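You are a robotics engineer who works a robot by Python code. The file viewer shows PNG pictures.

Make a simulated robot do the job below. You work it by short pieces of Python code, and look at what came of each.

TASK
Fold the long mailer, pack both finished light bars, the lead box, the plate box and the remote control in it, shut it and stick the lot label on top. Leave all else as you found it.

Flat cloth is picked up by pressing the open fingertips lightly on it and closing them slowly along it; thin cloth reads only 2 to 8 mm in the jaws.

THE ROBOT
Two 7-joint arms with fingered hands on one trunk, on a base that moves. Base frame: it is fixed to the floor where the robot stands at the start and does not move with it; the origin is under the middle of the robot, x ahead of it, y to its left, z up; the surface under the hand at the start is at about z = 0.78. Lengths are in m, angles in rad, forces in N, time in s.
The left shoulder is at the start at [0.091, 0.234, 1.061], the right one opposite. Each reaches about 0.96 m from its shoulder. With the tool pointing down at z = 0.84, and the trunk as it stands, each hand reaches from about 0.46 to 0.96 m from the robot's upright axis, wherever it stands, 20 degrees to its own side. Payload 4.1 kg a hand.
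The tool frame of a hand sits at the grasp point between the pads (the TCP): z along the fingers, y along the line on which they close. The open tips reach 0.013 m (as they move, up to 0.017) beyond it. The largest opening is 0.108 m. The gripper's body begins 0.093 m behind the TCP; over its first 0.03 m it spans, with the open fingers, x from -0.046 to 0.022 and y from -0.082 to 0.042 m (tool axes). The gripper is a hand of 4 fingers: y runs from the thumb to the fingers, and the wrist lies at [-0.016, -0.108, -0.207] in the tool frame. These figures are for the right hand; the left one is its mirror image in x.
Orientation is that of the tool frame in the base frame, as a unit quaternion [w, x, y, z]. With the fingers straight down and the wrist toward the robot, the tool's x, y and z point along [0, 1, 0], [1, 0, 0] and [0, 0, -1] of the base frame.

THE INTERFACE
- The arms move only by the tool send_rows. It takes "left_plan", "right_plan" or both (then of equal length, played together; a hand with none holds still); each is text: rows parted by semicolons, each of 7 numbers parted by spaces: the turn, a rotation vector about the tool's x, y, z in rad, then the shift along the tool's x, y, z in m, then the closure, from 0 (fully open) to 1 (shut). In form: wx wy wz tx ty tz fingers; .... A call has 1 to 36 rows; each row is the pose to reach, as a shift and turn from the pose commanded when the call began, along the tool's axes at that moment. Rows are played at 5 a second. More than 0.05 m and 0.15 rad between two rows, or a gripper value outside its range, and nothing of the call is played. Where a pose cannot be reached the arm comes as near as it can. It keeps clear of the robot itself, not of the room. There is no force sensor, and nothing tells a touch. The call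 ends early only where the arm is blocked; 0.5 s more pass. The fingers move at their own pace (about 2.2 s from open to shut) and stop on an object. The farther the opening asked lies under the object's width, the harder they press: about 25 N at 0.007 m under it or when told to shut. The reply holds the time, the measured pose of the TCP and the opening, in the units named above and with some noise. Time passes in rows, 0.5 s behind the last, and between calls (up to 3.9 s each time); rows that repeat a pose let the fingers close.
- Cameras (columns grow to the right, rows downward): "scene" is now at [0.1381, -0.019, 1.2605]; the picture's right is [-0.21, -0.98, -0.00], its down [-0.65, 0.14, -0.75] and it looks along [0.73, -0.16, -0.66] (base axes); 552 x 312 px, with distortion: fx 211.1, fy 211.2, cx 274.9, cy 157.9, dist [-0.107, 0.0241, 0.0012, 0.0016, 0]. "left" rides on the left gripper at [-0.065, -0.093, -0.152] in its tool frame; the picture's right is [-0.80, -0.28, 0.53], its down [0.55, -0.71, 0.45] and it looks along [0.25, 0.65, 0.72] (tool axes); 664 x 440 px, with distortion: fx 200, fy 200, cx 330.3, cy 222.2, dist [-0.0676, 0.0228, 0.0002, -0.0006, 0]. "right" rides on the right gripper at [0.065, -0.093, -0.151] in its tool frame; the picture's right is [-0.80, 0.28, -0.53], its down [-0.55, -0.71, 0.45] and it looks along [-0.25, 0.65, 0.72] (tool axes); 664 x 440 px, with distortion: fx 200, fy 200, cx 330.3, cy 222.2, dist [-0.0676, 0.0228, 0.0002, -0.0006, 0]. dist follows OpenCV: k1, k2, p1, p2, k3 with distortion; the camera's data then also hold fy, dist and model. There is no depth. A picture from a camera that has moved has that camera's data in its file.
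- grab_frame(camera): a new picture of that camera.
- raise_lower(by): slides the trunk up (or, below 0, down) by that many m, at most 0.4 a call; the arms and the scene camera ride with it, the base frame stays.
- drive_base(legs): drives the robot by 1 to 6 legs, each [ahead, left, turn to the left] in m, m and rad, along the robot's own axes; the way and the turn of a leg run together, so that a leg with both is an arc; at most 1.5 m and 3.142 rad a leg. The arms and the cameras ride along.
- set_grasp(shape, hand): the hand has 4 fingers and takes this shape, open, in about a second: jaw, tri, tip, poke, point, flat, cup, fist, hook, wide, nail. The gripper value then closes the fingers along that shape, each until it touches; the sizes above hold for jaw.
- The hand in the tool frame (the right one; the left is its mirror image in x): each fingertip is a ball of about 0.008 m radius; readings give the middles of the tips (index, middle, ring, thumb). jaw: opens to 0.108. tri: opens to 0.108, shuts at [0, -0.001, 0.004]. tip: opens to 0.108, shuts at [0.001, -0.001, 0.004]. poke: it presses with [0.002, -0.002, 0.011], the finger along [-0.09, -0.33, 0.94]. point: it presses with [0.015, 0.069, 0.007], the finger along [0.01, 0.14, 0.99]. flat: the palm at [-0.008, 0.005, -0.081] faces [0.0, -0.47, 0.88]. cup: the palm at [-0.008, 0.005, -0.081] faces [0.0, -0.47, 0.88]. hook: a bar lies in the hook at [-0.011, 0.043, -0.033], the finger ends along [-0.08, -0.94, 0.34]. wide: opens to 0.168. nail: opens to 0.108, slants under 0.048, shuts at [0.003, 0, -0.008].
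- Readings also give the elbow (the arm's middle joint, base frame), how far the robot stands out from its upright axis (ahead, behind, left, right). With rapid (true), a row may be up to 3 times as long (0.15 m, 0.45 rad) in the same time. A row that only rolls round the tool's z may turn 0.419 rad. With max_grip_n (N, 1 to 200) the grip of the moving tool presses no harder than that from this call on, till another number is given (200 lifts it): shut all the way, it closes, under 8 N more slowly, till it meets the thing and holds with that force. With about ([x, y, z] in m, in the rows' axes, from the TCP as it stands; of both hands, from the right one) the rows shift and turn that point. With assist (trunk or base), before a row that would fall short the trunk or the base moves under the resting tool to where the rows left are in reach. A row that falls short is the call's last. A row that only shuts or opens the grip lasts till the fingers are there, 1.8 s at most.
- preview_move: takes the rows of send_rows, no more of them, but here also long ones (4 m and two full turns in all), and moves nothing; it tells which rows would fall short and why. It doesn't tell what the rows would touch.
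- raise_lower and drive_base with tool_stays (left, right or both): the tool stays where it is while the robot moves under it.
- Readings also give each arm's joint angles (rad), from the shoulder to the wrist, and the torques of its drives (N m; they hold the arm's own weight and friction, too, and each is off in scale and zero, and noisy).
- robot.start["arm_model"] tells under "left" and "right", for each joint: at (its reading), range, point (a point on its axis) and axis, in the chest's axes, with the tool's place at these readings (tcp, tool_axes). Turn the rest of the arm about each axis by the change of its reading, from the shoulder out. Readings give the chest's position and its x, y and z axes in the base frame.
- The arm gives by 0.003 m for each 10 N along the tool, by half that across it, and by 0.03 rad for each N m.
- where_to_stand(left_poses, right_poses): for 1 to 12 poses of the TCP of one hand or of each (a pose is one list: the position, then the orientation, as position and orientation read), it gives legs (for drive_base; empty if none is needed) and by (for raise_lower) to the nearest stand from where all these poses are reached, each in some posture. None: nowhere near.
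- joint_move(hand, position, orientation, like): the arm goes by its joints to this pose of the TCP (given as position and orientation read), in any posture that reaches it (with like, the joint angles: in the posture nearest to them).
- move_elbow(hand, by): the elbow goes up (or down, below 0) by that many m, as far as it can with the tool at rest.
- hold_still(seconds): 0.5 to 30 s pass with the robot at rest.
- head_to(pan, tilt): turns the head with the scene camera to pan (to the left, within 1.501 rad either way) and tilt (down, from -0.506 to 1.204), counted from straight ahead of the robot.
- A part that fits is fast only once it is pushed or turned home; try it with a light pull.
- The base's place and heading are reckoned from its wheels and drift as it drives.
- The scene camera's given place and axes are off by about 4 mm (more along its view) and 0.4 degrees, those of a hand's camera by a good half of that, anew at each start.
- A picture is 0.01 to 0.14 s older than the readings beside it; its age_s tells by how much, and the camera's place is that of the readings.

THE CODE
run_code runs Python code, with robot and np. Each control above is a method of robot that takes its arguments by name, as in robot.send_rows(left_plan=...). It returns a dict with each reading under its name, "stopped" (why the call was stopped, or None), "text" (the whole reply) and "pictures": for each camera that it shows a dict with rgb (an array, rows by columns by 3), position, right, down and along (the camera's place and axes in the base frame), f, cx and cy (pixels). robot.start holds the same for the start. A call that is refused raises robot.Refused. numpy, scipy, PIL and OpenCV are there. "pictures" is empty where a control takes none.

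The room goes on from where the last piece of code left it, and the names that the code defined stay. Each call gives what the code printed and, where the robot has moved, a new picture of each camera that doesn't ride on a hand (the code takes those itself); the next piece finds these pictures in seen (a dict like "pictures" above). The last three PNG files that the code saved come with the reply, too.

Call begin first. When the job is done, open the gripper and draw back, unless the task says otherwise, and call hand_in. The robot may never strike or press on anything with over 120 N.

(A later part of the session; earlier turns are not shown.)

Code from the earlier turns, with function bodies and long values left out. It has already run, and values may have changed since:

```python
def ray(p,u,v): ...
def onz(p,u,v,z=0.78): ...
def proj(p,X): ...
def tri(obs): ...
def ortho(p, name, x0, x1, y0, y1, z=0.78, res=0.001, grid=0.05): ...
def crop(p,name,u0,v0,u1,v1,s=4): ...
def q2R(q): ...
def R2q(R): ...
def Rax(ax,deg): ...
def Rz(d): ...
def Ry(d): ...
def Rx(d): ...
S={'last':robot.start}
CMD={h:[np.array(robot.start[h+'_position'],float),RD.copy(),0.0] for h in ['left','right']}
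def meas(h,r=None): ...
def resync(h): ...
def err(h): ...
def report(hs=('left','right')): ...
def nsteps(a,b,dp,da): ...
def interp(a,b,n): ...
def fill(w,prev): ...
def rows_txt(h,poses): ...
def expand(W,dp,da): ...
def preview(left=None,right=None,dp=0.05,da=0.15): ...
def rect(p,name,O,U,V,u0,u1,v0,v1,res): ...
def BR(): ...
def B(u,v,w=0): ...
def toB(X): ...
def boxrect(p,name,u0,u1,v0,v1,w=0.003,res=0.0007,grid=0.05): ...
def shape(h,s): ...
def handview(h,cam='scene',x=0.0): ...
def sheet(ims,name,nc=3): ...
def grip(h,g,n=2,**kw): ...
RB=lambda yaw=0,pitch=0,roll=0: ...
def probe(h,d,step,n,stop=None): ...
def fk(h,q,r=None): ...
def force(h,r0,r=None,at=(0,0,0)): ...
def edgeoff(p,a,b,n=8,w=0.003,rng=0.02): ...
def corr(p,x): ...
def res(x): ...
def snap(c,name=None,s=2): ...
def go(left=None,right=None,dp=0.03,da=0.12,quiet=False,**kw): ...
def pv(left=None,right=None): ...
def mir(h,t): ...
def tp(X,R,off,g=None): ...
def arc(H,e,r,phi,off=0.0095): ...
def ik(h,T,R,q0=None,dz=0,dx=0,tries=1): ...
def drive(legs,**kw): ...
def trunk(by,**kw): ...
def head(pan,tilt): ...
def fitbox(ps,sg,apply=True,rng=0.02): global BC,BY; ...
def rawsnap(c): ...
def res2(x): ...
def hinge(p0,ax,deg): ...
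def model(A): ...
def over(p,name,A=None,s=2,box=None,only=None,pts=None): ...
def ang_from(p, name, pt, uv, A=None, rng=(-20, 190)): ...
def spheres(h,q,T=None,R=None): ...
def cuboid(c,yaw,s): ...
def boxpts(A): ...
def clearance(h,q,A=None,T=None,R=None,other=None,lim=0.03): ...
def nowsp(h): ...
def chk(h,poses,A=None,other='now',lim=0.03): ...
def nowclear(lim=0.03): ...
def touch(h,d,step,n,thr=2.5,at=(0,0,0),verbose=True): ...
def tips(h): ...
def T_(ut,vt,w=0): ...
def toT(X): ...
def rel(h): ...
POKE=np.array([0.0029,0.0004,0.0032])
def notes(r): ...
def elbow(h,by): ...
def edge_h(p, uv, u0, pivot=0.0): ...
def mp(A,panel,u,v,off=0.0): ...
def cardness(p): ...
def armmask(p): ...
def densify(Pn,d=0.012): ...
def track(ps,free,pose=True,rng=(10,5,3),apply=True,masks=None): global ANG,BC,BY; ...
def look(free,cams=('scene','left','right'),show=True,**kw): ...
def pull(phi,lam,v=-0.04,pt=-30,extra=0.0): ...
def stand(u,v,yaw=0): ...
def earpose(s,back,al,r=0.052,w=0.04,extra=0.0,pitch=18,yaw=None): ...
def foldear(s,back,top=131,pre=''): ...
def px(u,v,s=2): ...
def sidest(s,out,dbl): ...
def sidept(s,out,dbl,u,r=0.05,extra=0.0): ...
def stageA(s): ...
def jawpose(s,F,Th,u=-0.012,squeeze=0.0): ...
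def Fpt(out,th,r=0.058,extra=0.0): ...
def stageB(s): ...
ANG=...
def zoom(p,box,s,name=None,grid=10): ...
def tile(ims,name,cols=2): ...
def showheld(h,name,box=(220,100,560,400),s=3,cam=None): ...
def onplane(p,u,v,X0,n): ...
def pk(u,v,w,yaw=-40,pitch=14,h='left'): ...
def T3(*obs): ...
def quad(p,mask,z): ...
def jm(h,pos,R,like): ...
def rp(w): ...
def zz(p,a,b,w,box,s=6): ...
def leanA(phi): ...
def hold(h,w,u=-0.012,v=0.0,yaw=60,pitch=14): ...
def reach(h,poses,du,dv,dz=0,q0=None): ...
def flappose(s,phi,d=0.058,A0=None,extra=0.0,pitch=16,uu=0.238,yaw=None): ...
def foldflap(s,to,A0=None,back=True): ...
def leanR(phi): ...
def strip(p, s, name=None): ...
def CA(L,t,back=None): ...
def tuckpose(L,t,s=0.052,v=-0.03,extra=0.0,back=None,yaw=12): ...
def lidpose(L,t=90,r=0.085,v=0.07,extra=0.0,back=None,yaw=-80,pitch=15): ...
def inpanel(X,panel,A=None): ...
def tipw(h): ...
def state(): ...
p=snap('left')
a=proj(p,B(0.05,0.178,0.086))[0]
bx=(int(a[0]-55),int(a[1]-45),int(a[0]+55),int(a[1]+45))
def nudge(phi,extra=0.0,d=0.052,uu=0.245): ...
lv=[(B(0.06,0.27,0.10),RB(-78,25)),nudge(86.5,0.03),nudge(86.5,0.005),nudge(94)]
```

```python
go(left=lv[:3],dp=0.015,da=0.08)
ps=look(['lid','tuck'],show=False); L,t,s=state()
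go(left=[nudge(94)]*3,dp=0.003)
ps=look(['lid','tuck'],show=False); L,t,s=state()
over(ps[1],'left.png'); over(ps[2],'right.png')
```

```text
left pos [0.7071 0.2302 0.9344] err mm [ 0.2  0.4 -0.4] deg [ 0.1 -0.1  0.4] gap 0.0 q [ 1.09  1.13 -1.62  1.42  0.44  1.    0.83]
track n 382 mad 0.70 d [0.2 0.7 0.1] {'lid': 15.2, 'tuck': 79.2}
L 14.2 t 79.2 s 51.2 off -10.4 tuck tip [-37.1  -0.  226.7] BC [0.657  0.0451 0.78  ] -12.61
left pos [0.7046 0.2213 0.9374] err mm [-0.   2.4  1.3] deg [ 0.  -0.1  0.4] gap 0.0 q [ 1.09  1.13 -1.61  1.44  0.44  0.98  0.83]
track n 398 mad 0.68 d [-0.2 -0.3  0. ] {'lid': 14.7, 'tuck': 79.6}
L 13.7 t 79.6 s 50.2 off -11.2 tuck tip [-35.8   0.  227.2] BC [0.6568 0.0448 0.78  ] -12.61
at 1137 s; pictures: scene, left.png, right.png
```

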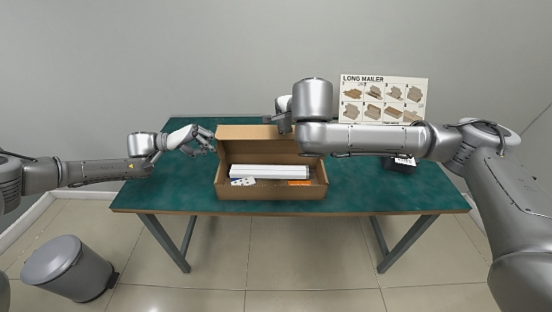

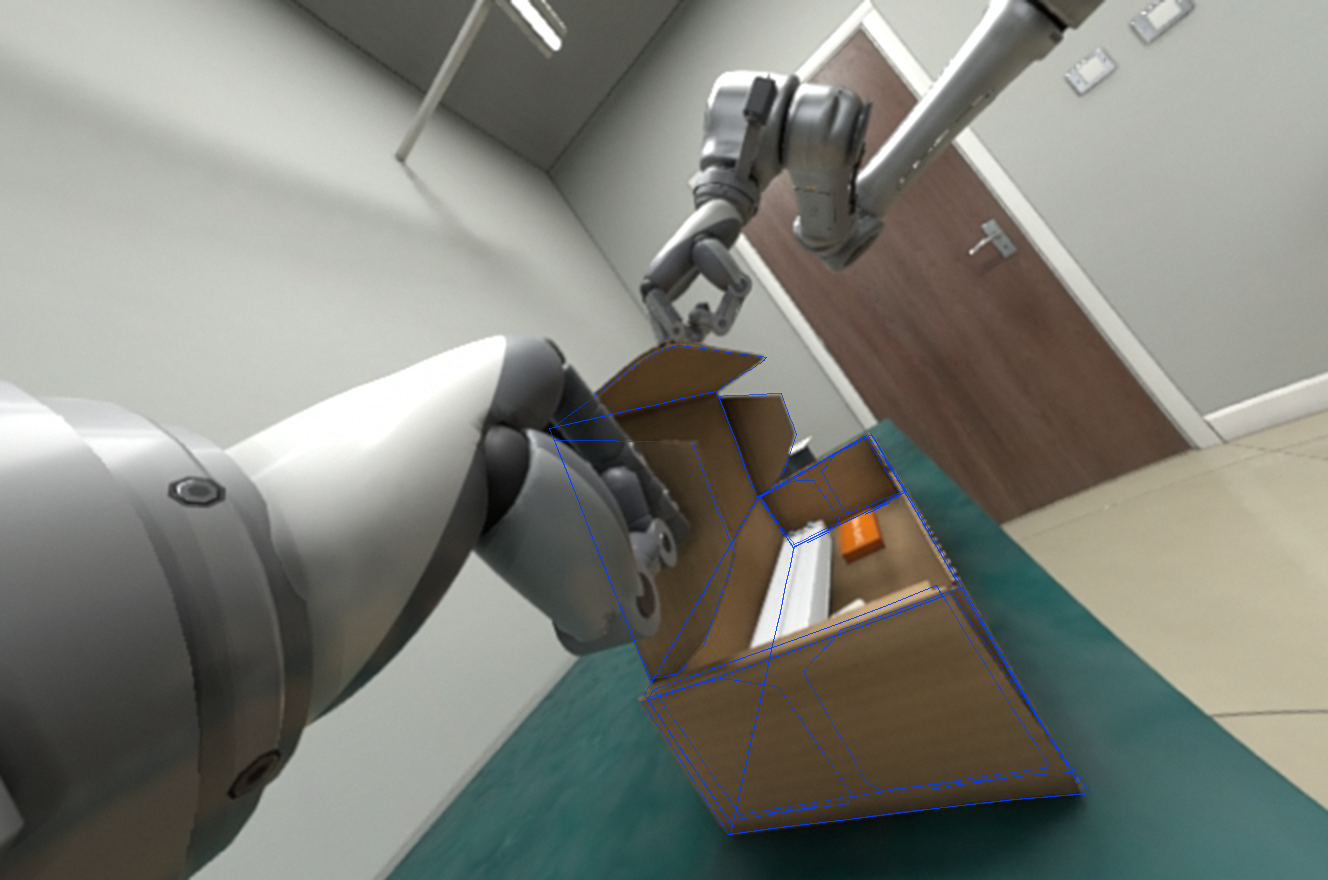

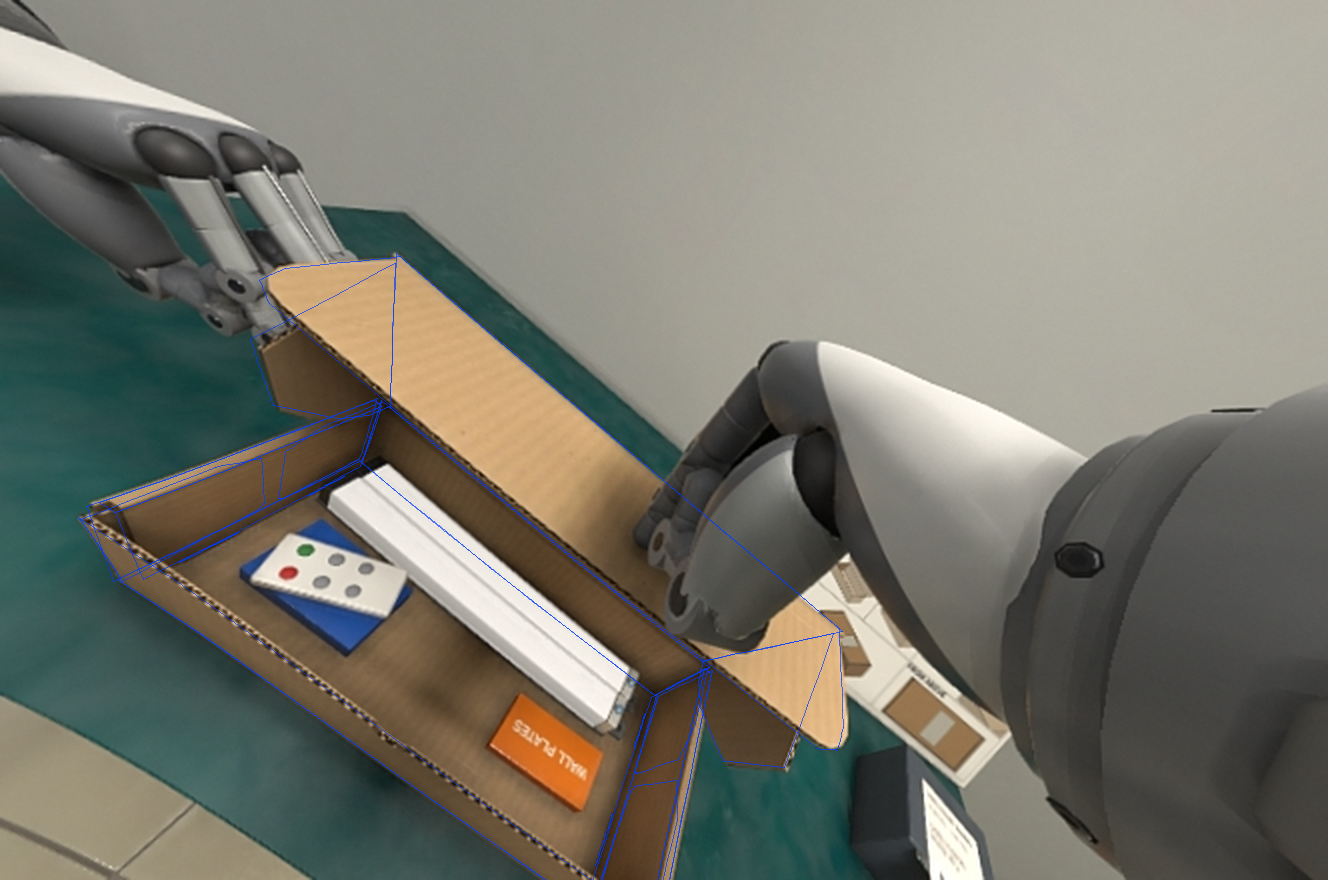

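```python
def lidpose(L,t=90,r=0.12,v=0.09,extra=0.0,back=None,yaw=-88,pitch=15):
    A=CA(L,t,back)
    return tp(mp(A,'lid',0.16+r,v,-(0.0095+extra)),RB(yaw,pitch),mir('left',POKE)),A
lv=[nudge(86.5,0.02),lidpose(14,79,v=0.24,extra=0.02,pitch=30)[0],lidpose(14,79,v=0.18,extra=0.03,r=0.13)[0],lidpose(14,79,extra=0.025,r=0.13)[0],lidpose(14,79,extra=0.005)[0]]
chk('left',lv,lim=0.03); pv(left=lv)
go(left=lv,dp=0.02,da=0.1)
nowclear()
ps=look(['lid','tuck'],show=False); L,t,s=state()
print(np.round(inpanel(tipw('left'),'lid')*1000,1))
over(ps[1],'left.png'); over(ps[2],'right.png')
```

```text
0 ikerr 0.0 margin 0.97 [ 0.9  1.1 -1.4  1.3  0.2  1.   1. ] {}
1 ikerr 0.0 margin 0.60 [ 1.2  0.9 -1.4  0.7 -0.2  1.4  1.4] {}
2 ikerr 0.0 margin 0.72 [ 1.4  0.9 -1.4  0.8 -0.5  1.3  1.6] {}
3 ikerr 0.0 margin 0.86 [ 1.4  0.8 -1.4  0.9 -0.6  1.2  1.7] {}
4 ikerr 0.0 margin 0.92 [ 1.4  0.8 -1.4  1.  -0.6  1.1  1.8] {'lid': ('thMCP', 13), 'tuck': ('thMCP', 13), 'dustL': ('thMCP', 22)}
5 rows: ['every row is in reach']
left pos [0.7413 0.1201 0.9879] err mm [ 0.3  0.5 -0. ] deg [0.  0.3 0.3] gap 0.0 q [ 1.66  0.87 -2.    1.17  0.    0.92  1.45]
left {'lid': ('thMCP', 13), 'tuck': ('thMCP', 13), 'dustL': ('thMCP', 22)}
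right {}
track n 309 mad 0.45 d [ 0.2 -1.2  0. ] {'lid': 14.5, 'tuck': 77.8}
L 13.5 t 77.8 s 54.1 off -8.9 tuck tip [-35.2  -0.  230.1] BC [0.6567 0.0436 0.78  ] -12.56
[280.1  91.4 -12.4]
at 1141 s; pictures: scene, left.png, right.png
```

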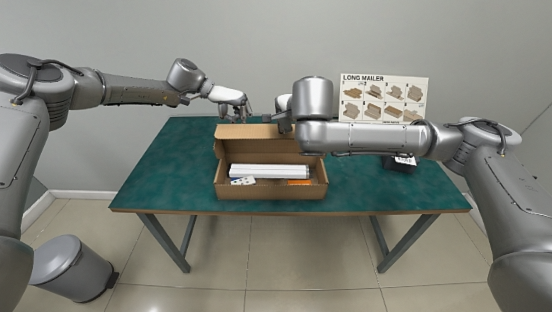

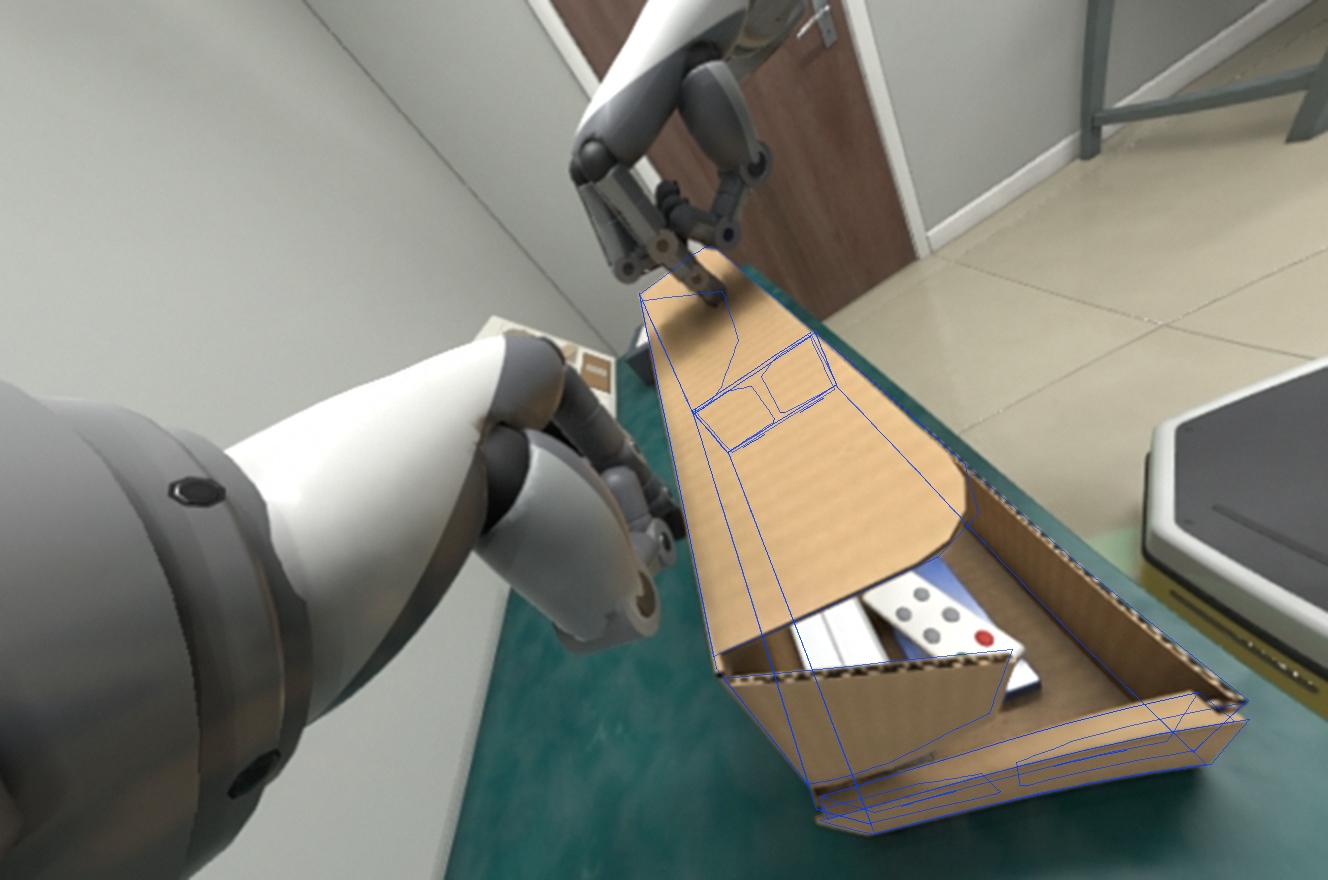

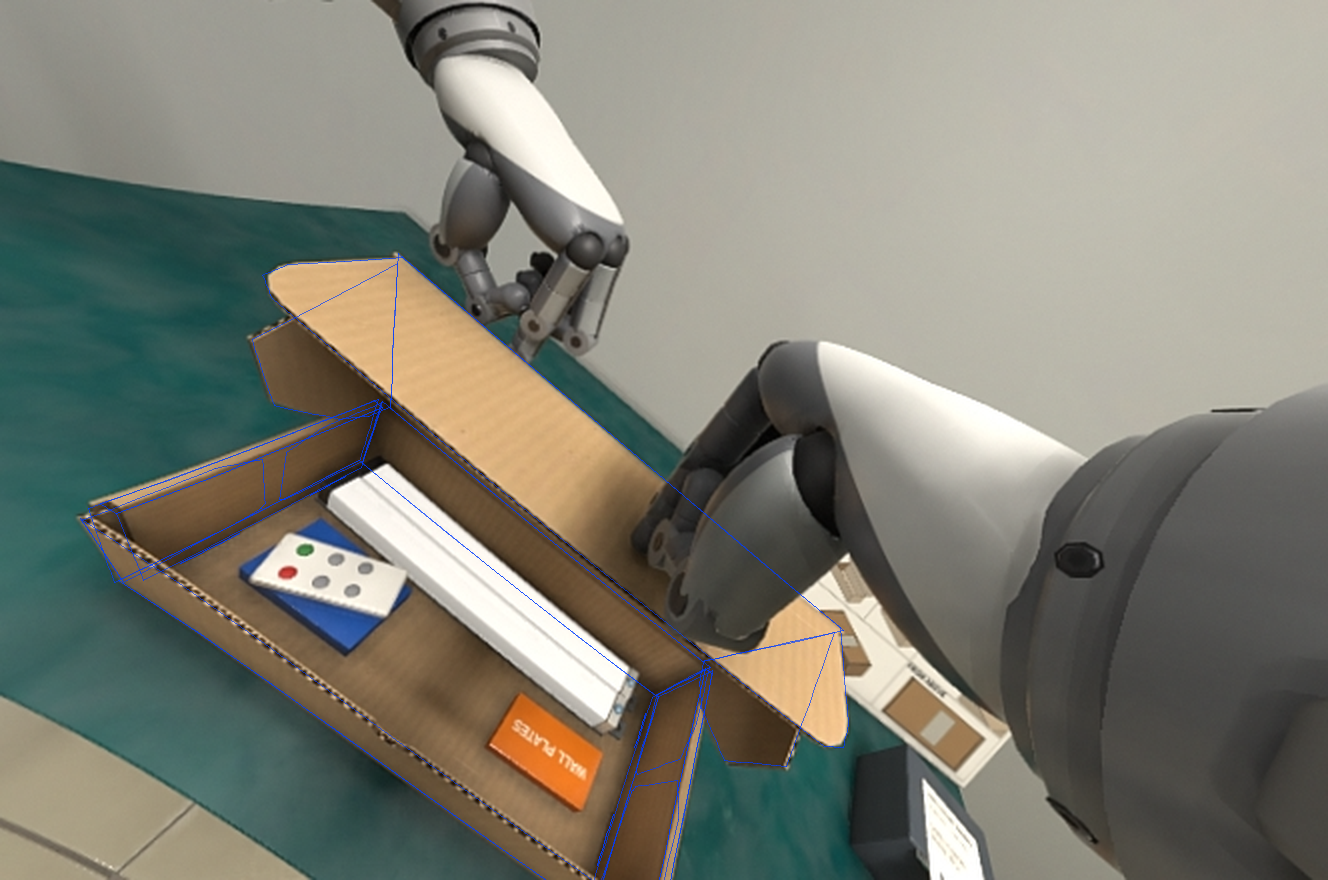

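```python
def both(seq,s=0.052,dp=0.004,r=0.12,back=None):
    l=[lidpose(L,t,r=r,back=back)[0] for L,t in seq]; rr=[tuckpose(L,t,s=s,back=back)[0] for L,t in seq]
    go(left=l+l[-1:],right=rr+rr[-1:],dp=dp,da=0.05)
    ANG.update(CA(*seq[-1],back)); ps=look(['lid','tuck'],show=False); state()
    x=inpanel(tipw('left'),'lid'); print('lid finger r %.1f off %.1f'%((x[0]-0.16)*1000,(x[2]-0.0015)*1000))
    return ps
go(left=[lidpose(14,78)[0]],dp=0.003,quiet=True)
ps=both([(19,78),(25,78)])
over(ps[1],'left.png'); over(ps[2],'right.png')
```

```text
left pos [0.7153 0.1256 0.981 ] err mm [1.  1.2 0.3] deg [-0.   0.   0.1] gap 0.0 q [ 1.66  0.93 -1.99  1.31 -0.03  0.84  1.46]
right pos [0.6101 0.021  1.0041] err mm [-0.8  1.1  1.8] deg [-0.   0.2  0.3] gap 0.0001 q [ 1.23  0.8  -1.24  2.28  0.4  -1.51  1.51]
track n 298 mad 0.29 d [ 0.5  0.7 -0.1] {'lid': 24.3, 'tuck': 76.9}
L 23.3 t 76.9 s 67.1 off -11.6 tuck tip [-58.5  -0.  209.9] BC [0.6574 0.0442 0.78  ] -12.65
lid finger r 120.3 off -6.8
at 1145 s; pictures: scene, left.png, right.png
```

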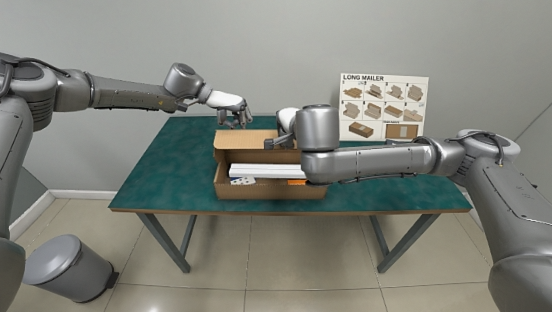

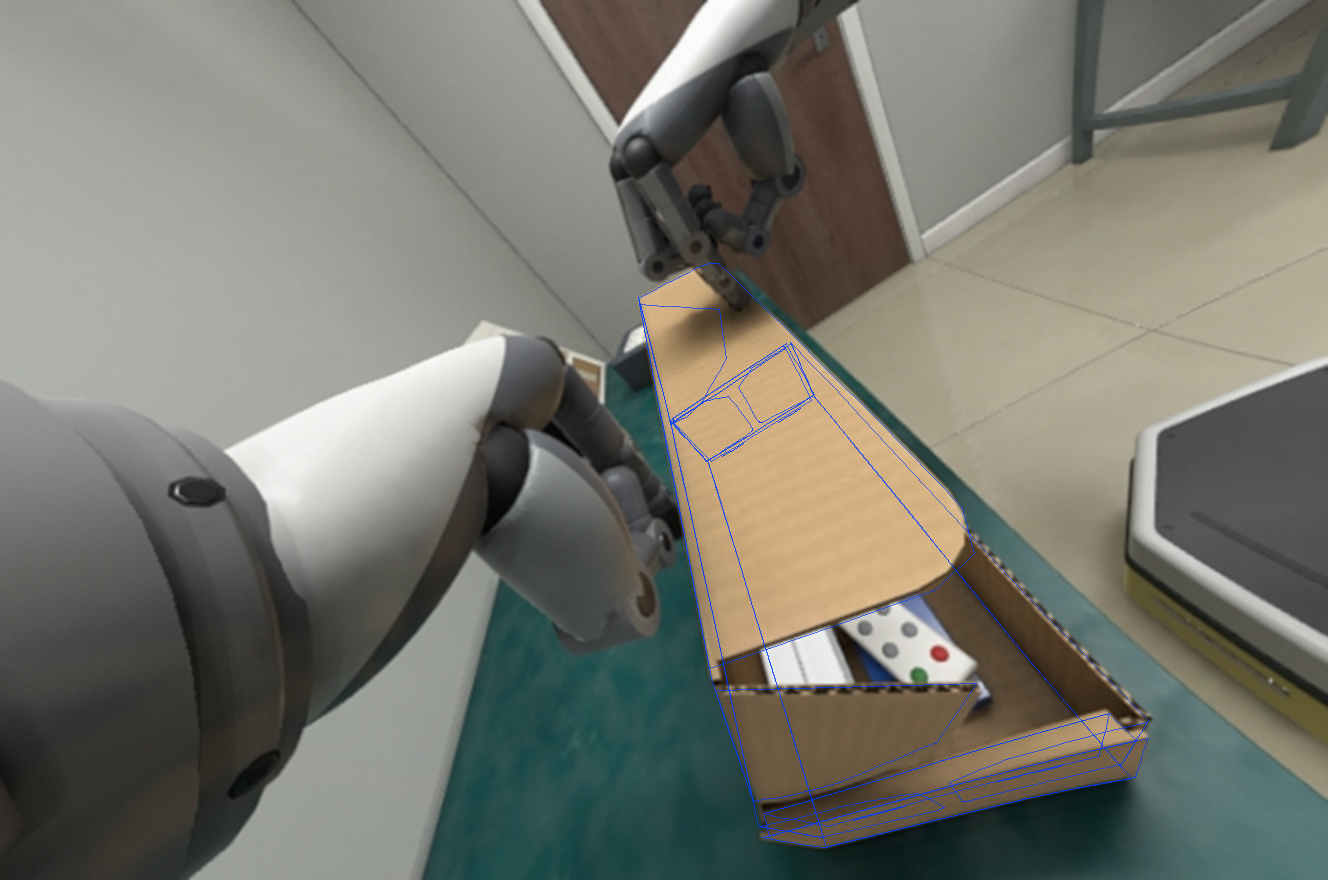

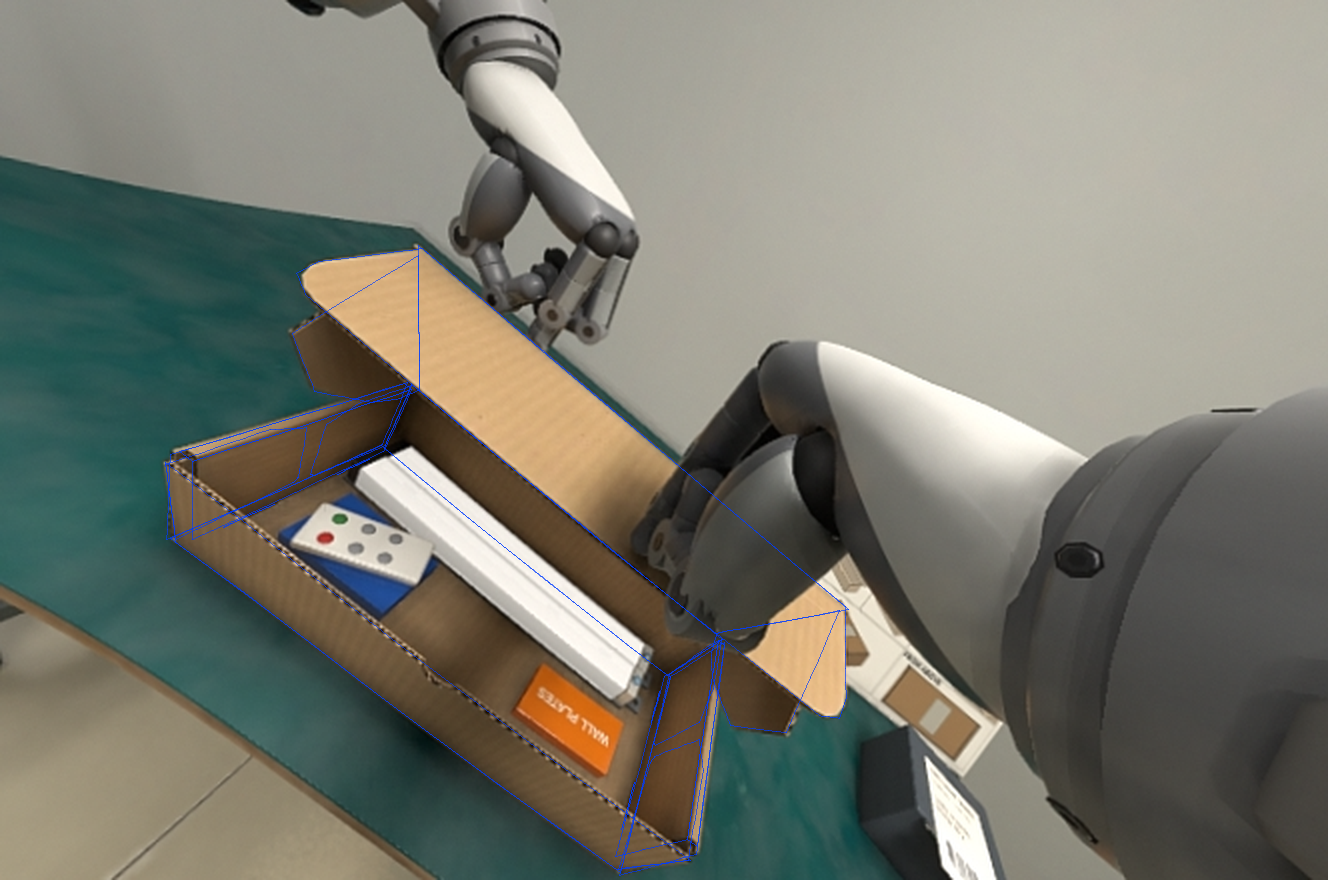

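```python
print(ANG)
for c in ['scene','left','right']:
    snap(c,c+'.png',2)
```

```text
{'front': 86.0, 'tuck': np.float64(76.89883293871114), 'back': 89, 'lid': np.float64(24.273186884305616), 'beL': 89, 'feL': 89, 'beR': 89, 'feR': 89, 'outR': 90, 'spR': 90, 'inR': 90, 'outL': 90, 'spL': 90, 'inL': 90, 'dustL': 86.5, 'dustR': 87}
at 1145 s; pictures: scene.png, left.png, right.png
```

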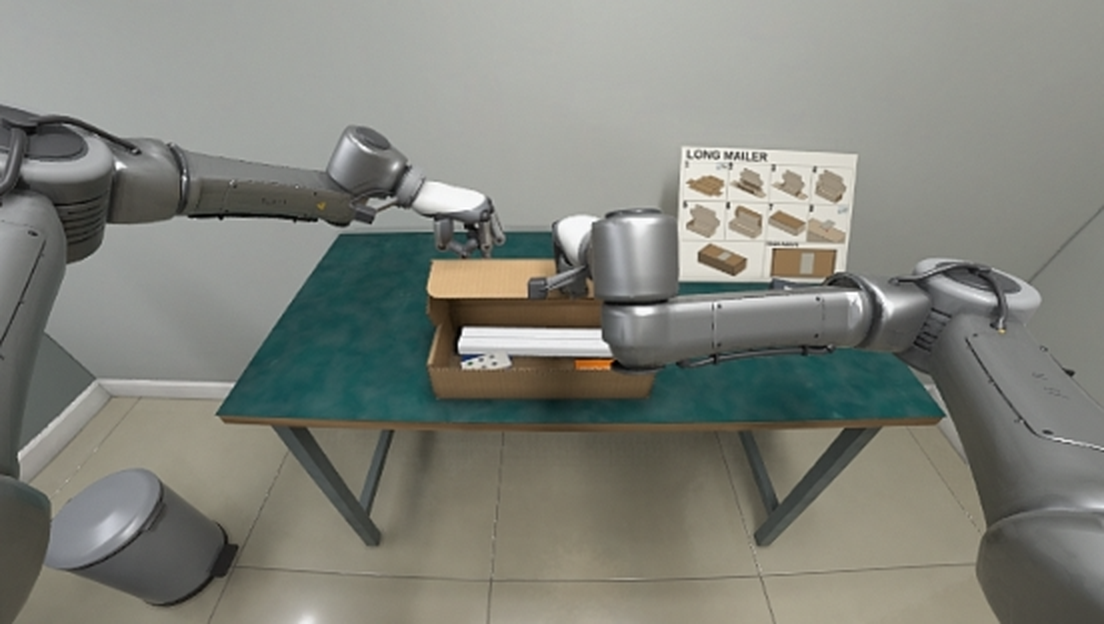

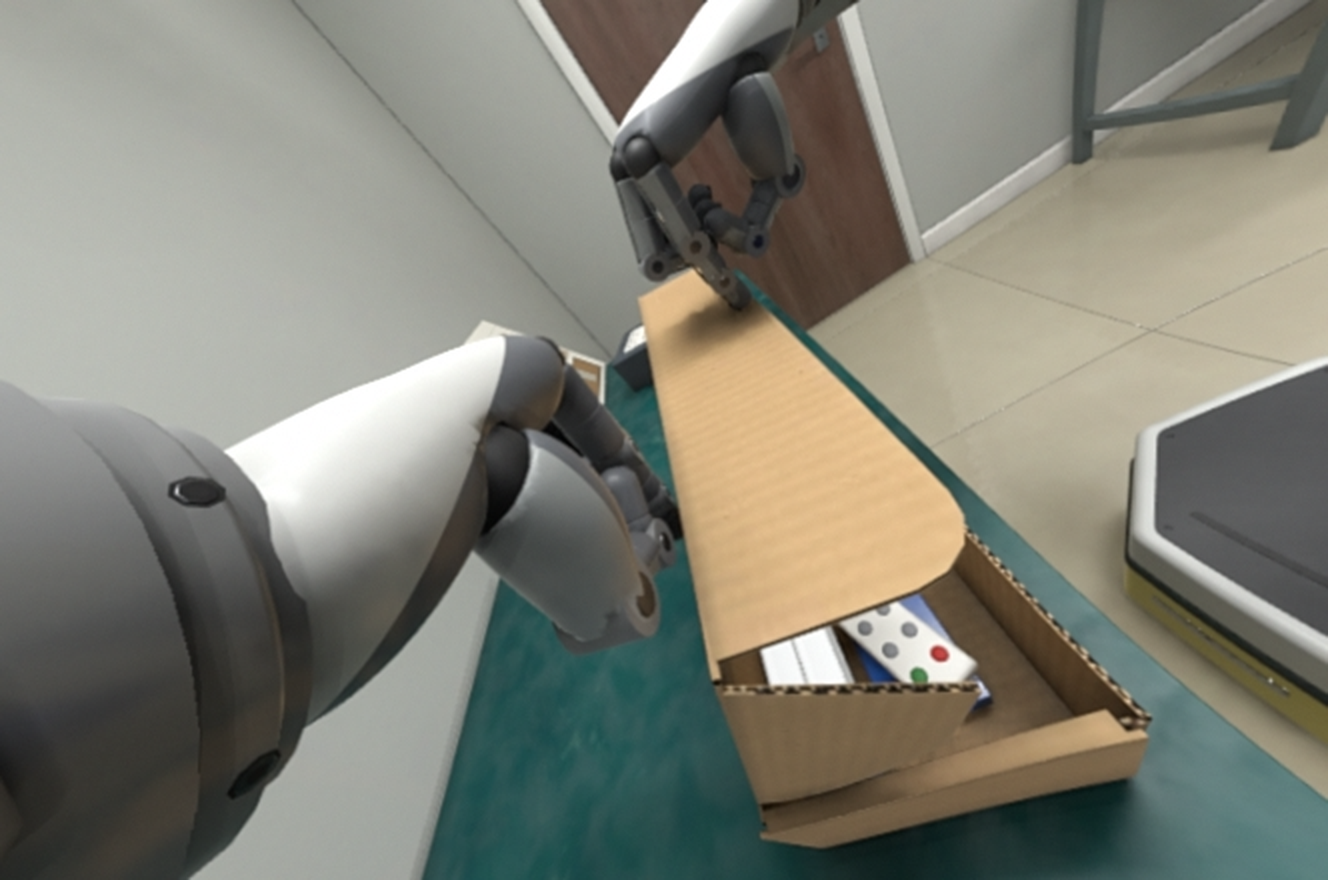

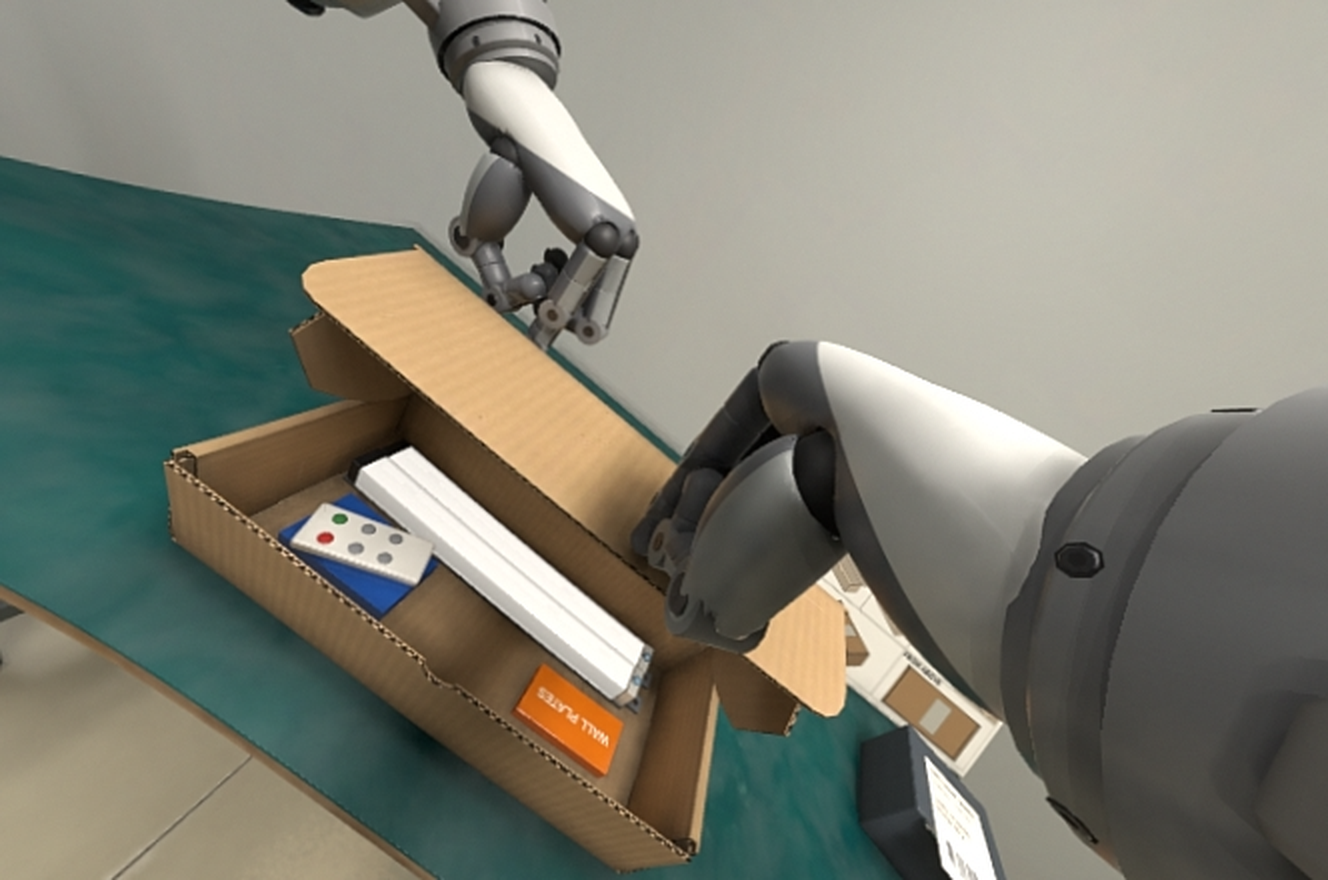

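```python
print(POKE)
print('R tip',np.round(toB(tipw('right'))*1000,1),'L tip',np.round(toB(tipw('left'))*1000,1))
print('planned',np.round(toB(mp(CA(25,78),'tuck',0.311+0.052,-0.03,-0.0095))*1000,1), np.round(toB(mp(CA(25,78),'lid',0.16+0.12,0.09,-0.0095))*1000,1))
ps=look(None)
state()
```

```text
[0.0029 0.0004 0.0032]
R tip [-49.8 -30.4 223.3] L tip [ 36.7  90.8 198.2]
planned [-38.7 -30.  219.4] [ 35.9  90.  197.8]
L 23.3 t 76.9 s 67.1 off -11.6 tuck tip [-58.5  -0.  209.9] BC [0.6574 0.0442 0.78  ] -12.65
at 1145 s; pictures: scene.png, left.png, right.png
```

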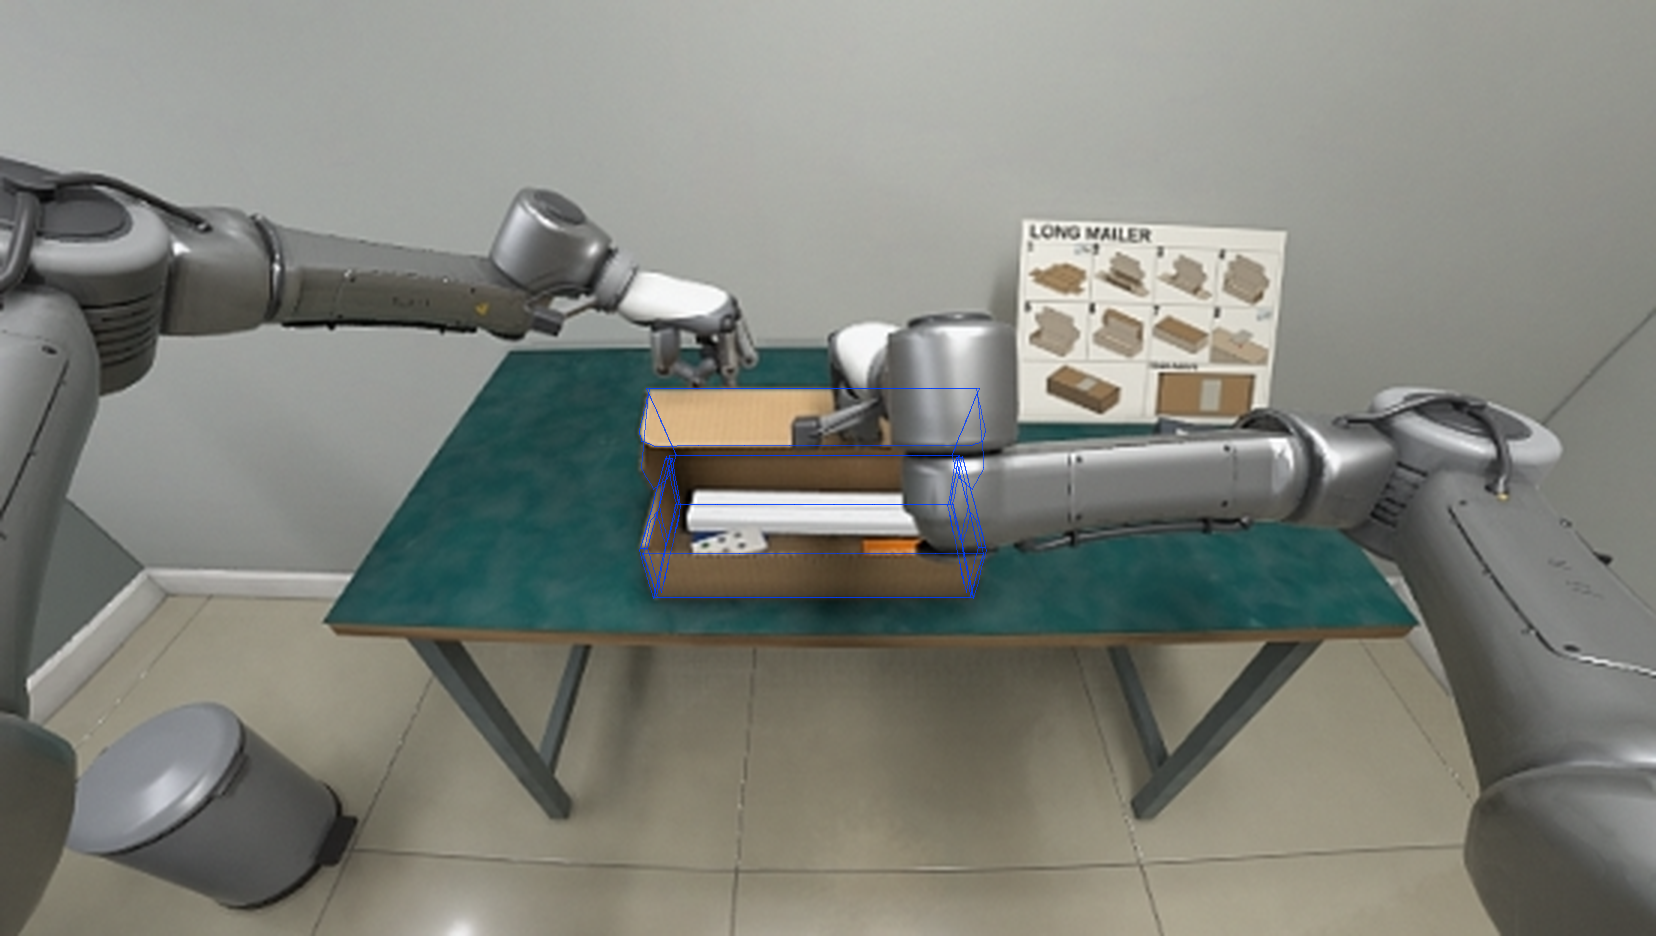

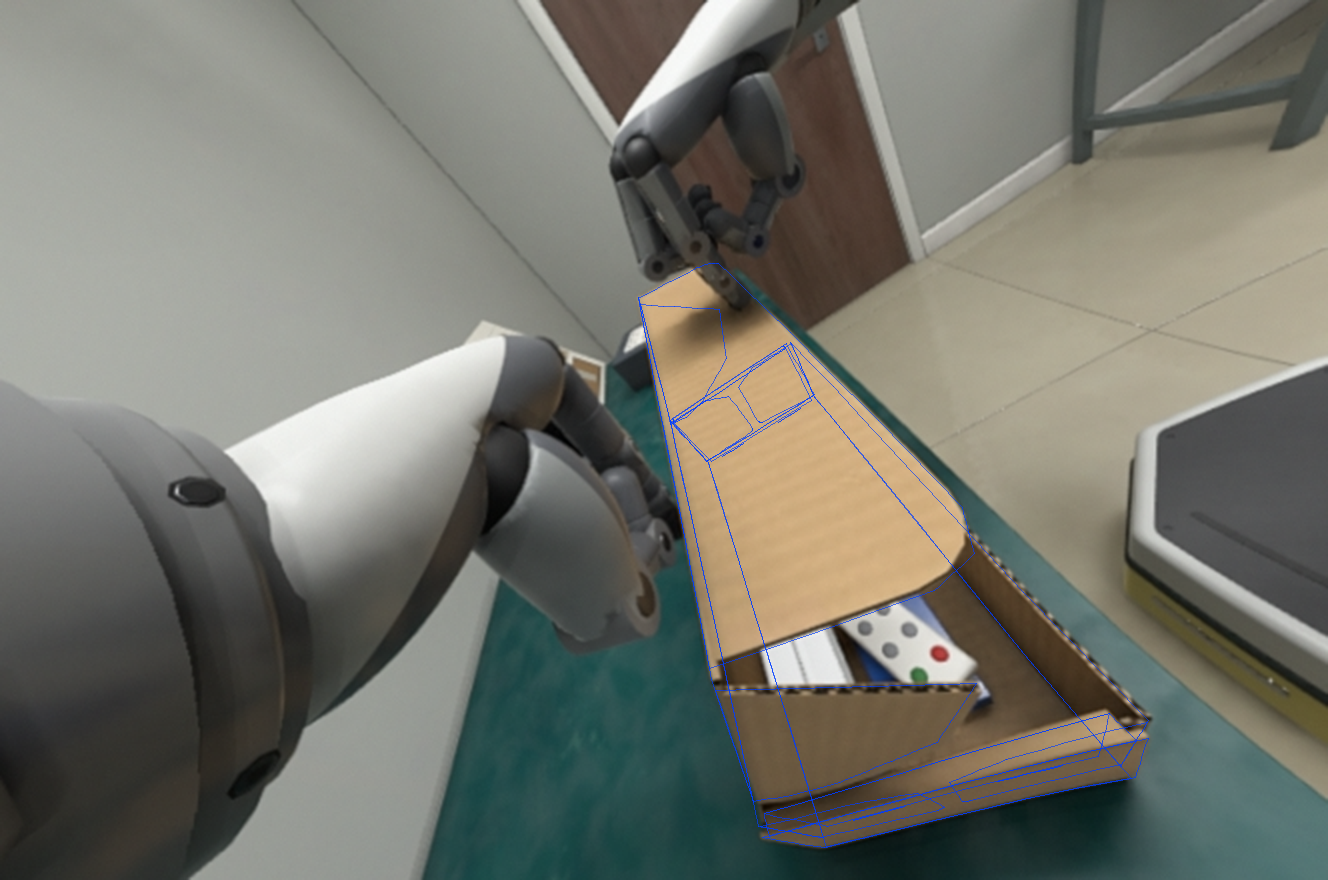

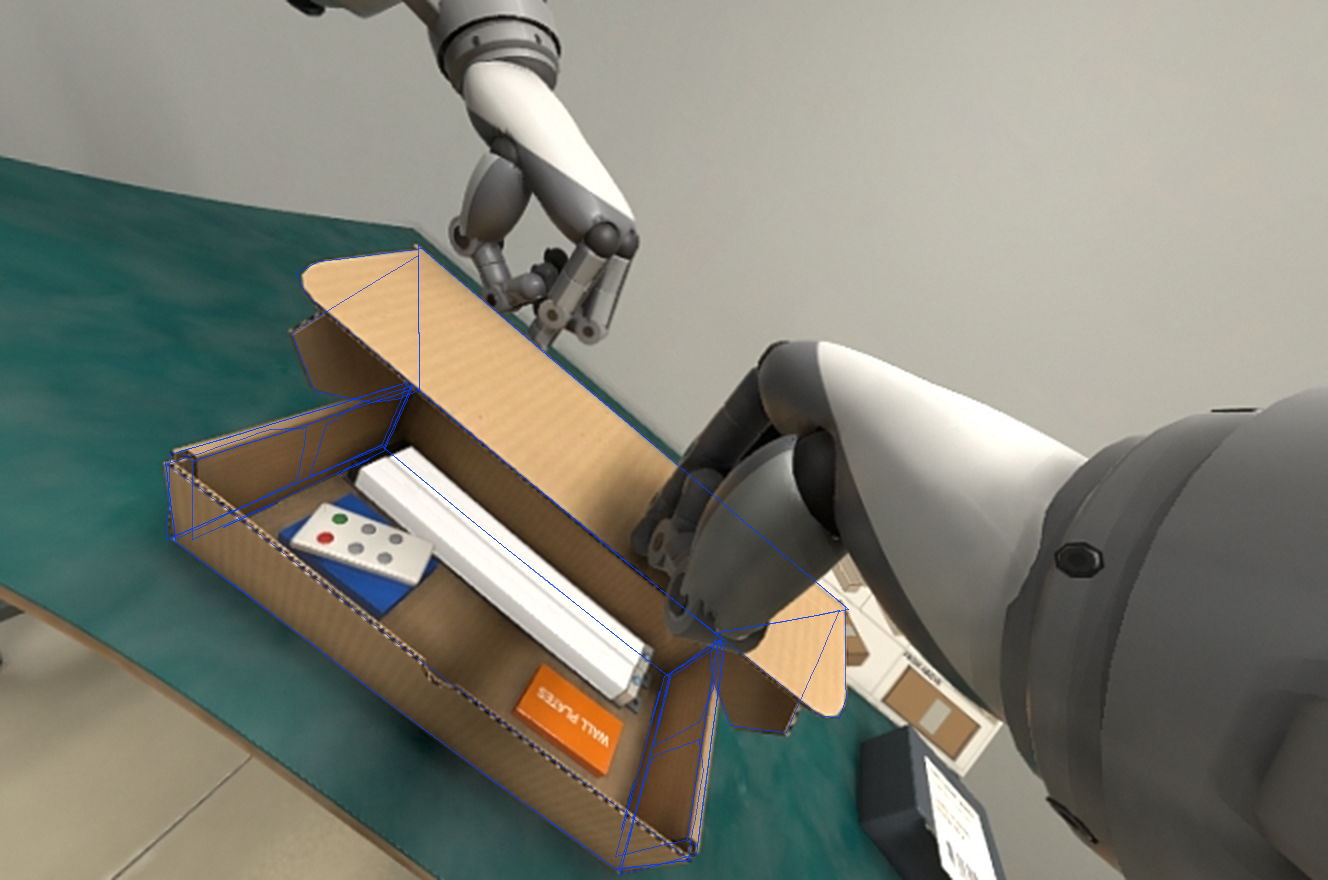

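```python
report(['left','right'])
for h in ['left','right']:
    print(h, np.round(CMD[h][1].T@(tipw(h)-CMD[h][0])*1000,1), np.round(toB(CMD[h][0])*1000,1))
print(S['last']['text'][:2500])
```

```text
left pos [0.7153 0.1256 0.981 ] err mm [1.  1.2 0.3] deg [-0.   0.   0.1] gap 0.0 q [ 1.66  0.93 -1.99  1.31 -0.03  0.84  1.46]
right pos [0.6101 0.021  1.0041] err mm [-0.8  1.1  1.8] deg [-0.   0.2  0.3] gap 0.0001 q [ 1.23  0.8  -1.24  2.28  0.4  -1.51  1.51]
left [-1.4 -0.8  2.4] [ 38.   90.7 200.7]
right [ 5.5 -7.9 -4. ] [-40.  -33.9 222.3]
time_s: 1144.5
left_position: [0.7153, 0.1256, 0.981]
left_orientation: [0.13, 0.987, -0.09, -0.012]
left_finger_gap: 0.0
left_shape: poke
left_fingertips: [[-0.0021, 0.0005, 0.003], [0.0097, -0.0041, -0.051], [0.0261, -0.007, -0.0604], [-0.0065, -0.0045, -0.0439]]
left_joint angles: [1.66, 0.929, -1.988, 1.306, -0.026, 0.84, 1.457]
left_joint torques: [25.99, 4.85, 8.07, -1.95, 1.06, 0.68, 0.15]
left_elbow: [0.5162, 0.5017, 1.2522]
right_position: [0.6101, 0.021, 1.0041]
right_orientation: [0.124, 0.698, 0.695, 0.123]
right_finger_gap: 0.0001
right_shape: poke
right_fingertips: [[0.0044, -0.0078, -0.002], [-0.0104, -0.0045, -0.0505], [-0.0264, -0.0085, -0.0588], [0.0064, -0.0031, -0.0448]]
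right_joint angles: [1.227, 0.796, -1.244, 2.278, 0.396, -1.506, 1.508]
right_joint torques: [19.9, 5.33, 7.85, 0.93, -1.17, 0.12, -0.11]
right_elbow: [0.332, -0.3157, 1.1091]
left joints allow a turn about the tool's z of: [5.061, -4.014]
right joints allow a turn about the tool's z of: [1.396, -4.538]
trunk travel left (down, up): [-0.662, 0.278]
robot x, y, heading: [0.015, 0.1851, -0.233]
stands out: [0.748, 0.289, 0.505, 0.48]
chest position: [0.0208, 0.1848, 1.1525]
chest axes: [[0.9738, -0.2275, -0.0048], [0.2275, 0.9738, -0.0002], [0.0047, -0.0009, 1.0]]
head pan, tilt: [0.0, 0.723]
at 1145 s; pictures: none, as the robot has not moved
```

```python
def tuckpose2(L,t,s=0.048,v=-0.045,extra=0.0,yaw=80,lean=None,pitch=20):
    A=CA(L,t); lean=np.interp(L+t,[100,165],[8,32]) if lean is None else lean
    R=BR()@Ry(-lean)@BR().T@RB(yaw,pitch)
    return tp(mp(A,'tuck',0.311+s,v,-(0.0095+extra)),R,POKE),A
p,A=tuckpose2(58,104); print(np.round(BR().T@p[1],2), toB(p[0]))
```

```text
[[-0.85 -0.04  0.53]
 [ 0.17  0.93  0.34]
 [-0.51  0.38 -0.78]] [-0.0732 -0.047   0.1261]
at 1145 s; pictures: none, as the robot has not moved
```

```python
seq=[(25,78),(30,78),(40,82),(48,90),(54,100),(58,104),(64,103)]
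pre=[tuckpose2(25,78,yaw=y,lean=l)[0] for y,l in ((30,2),(55,5),(80,8))]
for yaw in (80,65):
    print('yaw',yaw)
    P_=[tuckpose2(L,t,yaw=yaw) for L,t in seq]
    chk('right',pre[:2]+[p for p,A in P_],[CA(25,78)]*2+[A for p,A in P_],other=None if False else 'now')
print('left')
P_=[lidpose(L,t) for L,t in seq+[(75,97),(88,91)]]
chk('left',[p for p,A in P_],[A for p,A in P_]);
```

```text
yaw 80
0 ikerr 0.0 margin 0.26 [ 1.2  1.  -1.2  2.3  0.4 -1.1  1.3] {}
1 ikerr 0.0 margin 0.34 [ 1.1  1.  -1.1  2.2  0.8 -0.7  0.6] {}
2 ikerr 0.0 margin 0.51 [ 1.1  1.  -0.9  2.   1.6 -0.7 -0.3] {}
3 ikerr 0.0 margin 0.45 [ 1.   0.9 -0.8  2.1  1.5 -0.8 -0.3] {}
4 ikerr 0.0 margin 0.35 [ 0.8  0.9 -0.7  2.2  1.3 -0.8 -0.3] {}
5 ikerr 0.0 margin 0.30 [ 0.7  0.9 -0.7  2.2  1.1 -0.8 -0.4] {}
6 ikerr 0.0 margin 0.29 [ 0.8  0.9 -0.9  2.2  0.9 -0.6 -0.3] {'lid': ('PIP', 29), 'tuck': ('PIP', 29)}
7 ikerr 0.0 margin 0.33 [ 0.9  1.  -1.2  2.2  0.6 -0.3  0. ] {'lid': ('PIP', 25), 'tuck': ('PIP', 25)}
8 ikerr 0.0 margin 0.41 [ 1.   1.1 -1.4  2.1  0.1 -0.2  0.5] {'lid': ('PIP', 22), 'tuck': ('PIP', 22)}
yaw 65
0 ikerr 0.0 margin 0.26 [ 1.2  1.  -1.2  2.3  0.4 -1.1  1.3] {}
1 ikerr 0.0 margin 0.34 [ 1.1  1.  -1.1  2.2  0.8 -0.7  0.6] {}
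2 ikerr 0.0 margin 0.37 [ 1.1  1.  -1.   2.1  1.1 -0.6  0.3] {}
3 ikerr 0.0 margin 0.33 [ 1.1  1.1 -1.1  2.2  0.9 -0.5  0.4] {}
4 ikerr 0.0 margin 0.31 [ 1.1  1.1 -1.4  2.2  0.4 -0.4  0.7] {}
5 ikerr 0.0 margin 0.39 [ 1.2  1.1 -1.6  2.1 -0.2 -0.3  1.2] {}
6 ikerr 0.0 margin 0.42 [ 1.   1.1 -1.5  2.1 -0.4 -0.3  1.2] {'lid': ('PIP', 26), 'tuck': ('PIP', 26)}
7 ikerr 0.0 margin 0.44 [ 0.9  1.  -1.4  2.1 -0.5 -0.3  1.2] {'lid': ('PIP', 22), 'tuck': ('PIP', 22)}
8 ikerr 0.0 margin 0.46 [ 0.9  1.  -1.4  2.1 -0.5 -0.3  1.2] {'lid': ('PIP', 18), 'tuck': ('PIP', 18)}
left
0 ikerr 0.0 margin 0.97 [ 1.4  0.9 -1.6  1.2 -0.4  0.9  1.7] {'lid': ('thMCP', 16), 'tuck': ('thMCP', 15), 'dustL': ('thMCP', 24)}
1 ikerr 0.0 margin 1.03 [ 1.3  0.9 -1.4  1.2 -0.6  1.   1.8] {'lid': ('thMCP', 19), 'tuck': ('thMCP', 18), 'dustL': ('thMCP', 26)}
2 ikerr 0.0 margin 1.07 [ 1.3  0.9 -1.4  1.3 -0.6  0.9  1.8] {'lid': ('thMCP', 24), 'tuck': ('thMCP', 24)}
3 ikerr 0.0 margin 1.11 [ 1.3  1.  -1.4  1.4 -0.6  0.9  1.8] {'lid': ('thMCP', 28), 'tuck': ('thMCP', 28)}
4 ikerr 0.0 margin 1.13 [ 1.3  1.  -1.4  1.4 -0.7  0.9  1.8] {}
5 ikerr 0.0 margin 1.11 [ 1.3  1.  -1.4  1.4 -0.7  0.9  1.8] {}
6 ikerr 0.0 margin 1.08 [ 1.2  1.  -1.4  1.4 -0.7  0.8  1.8] {}
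7 ikerr 0.0 margin 1.06 [ 1.2  1.  -1.4  1.5 -0.7  0.8  1.8] {}
8 ikerr 0.0 margin 1.06 [ 1.1  1.  -1.4  1.5 -0.7  0.8  1.8] {}
at 1145 s; pictures: none, as the robot has not moved
```

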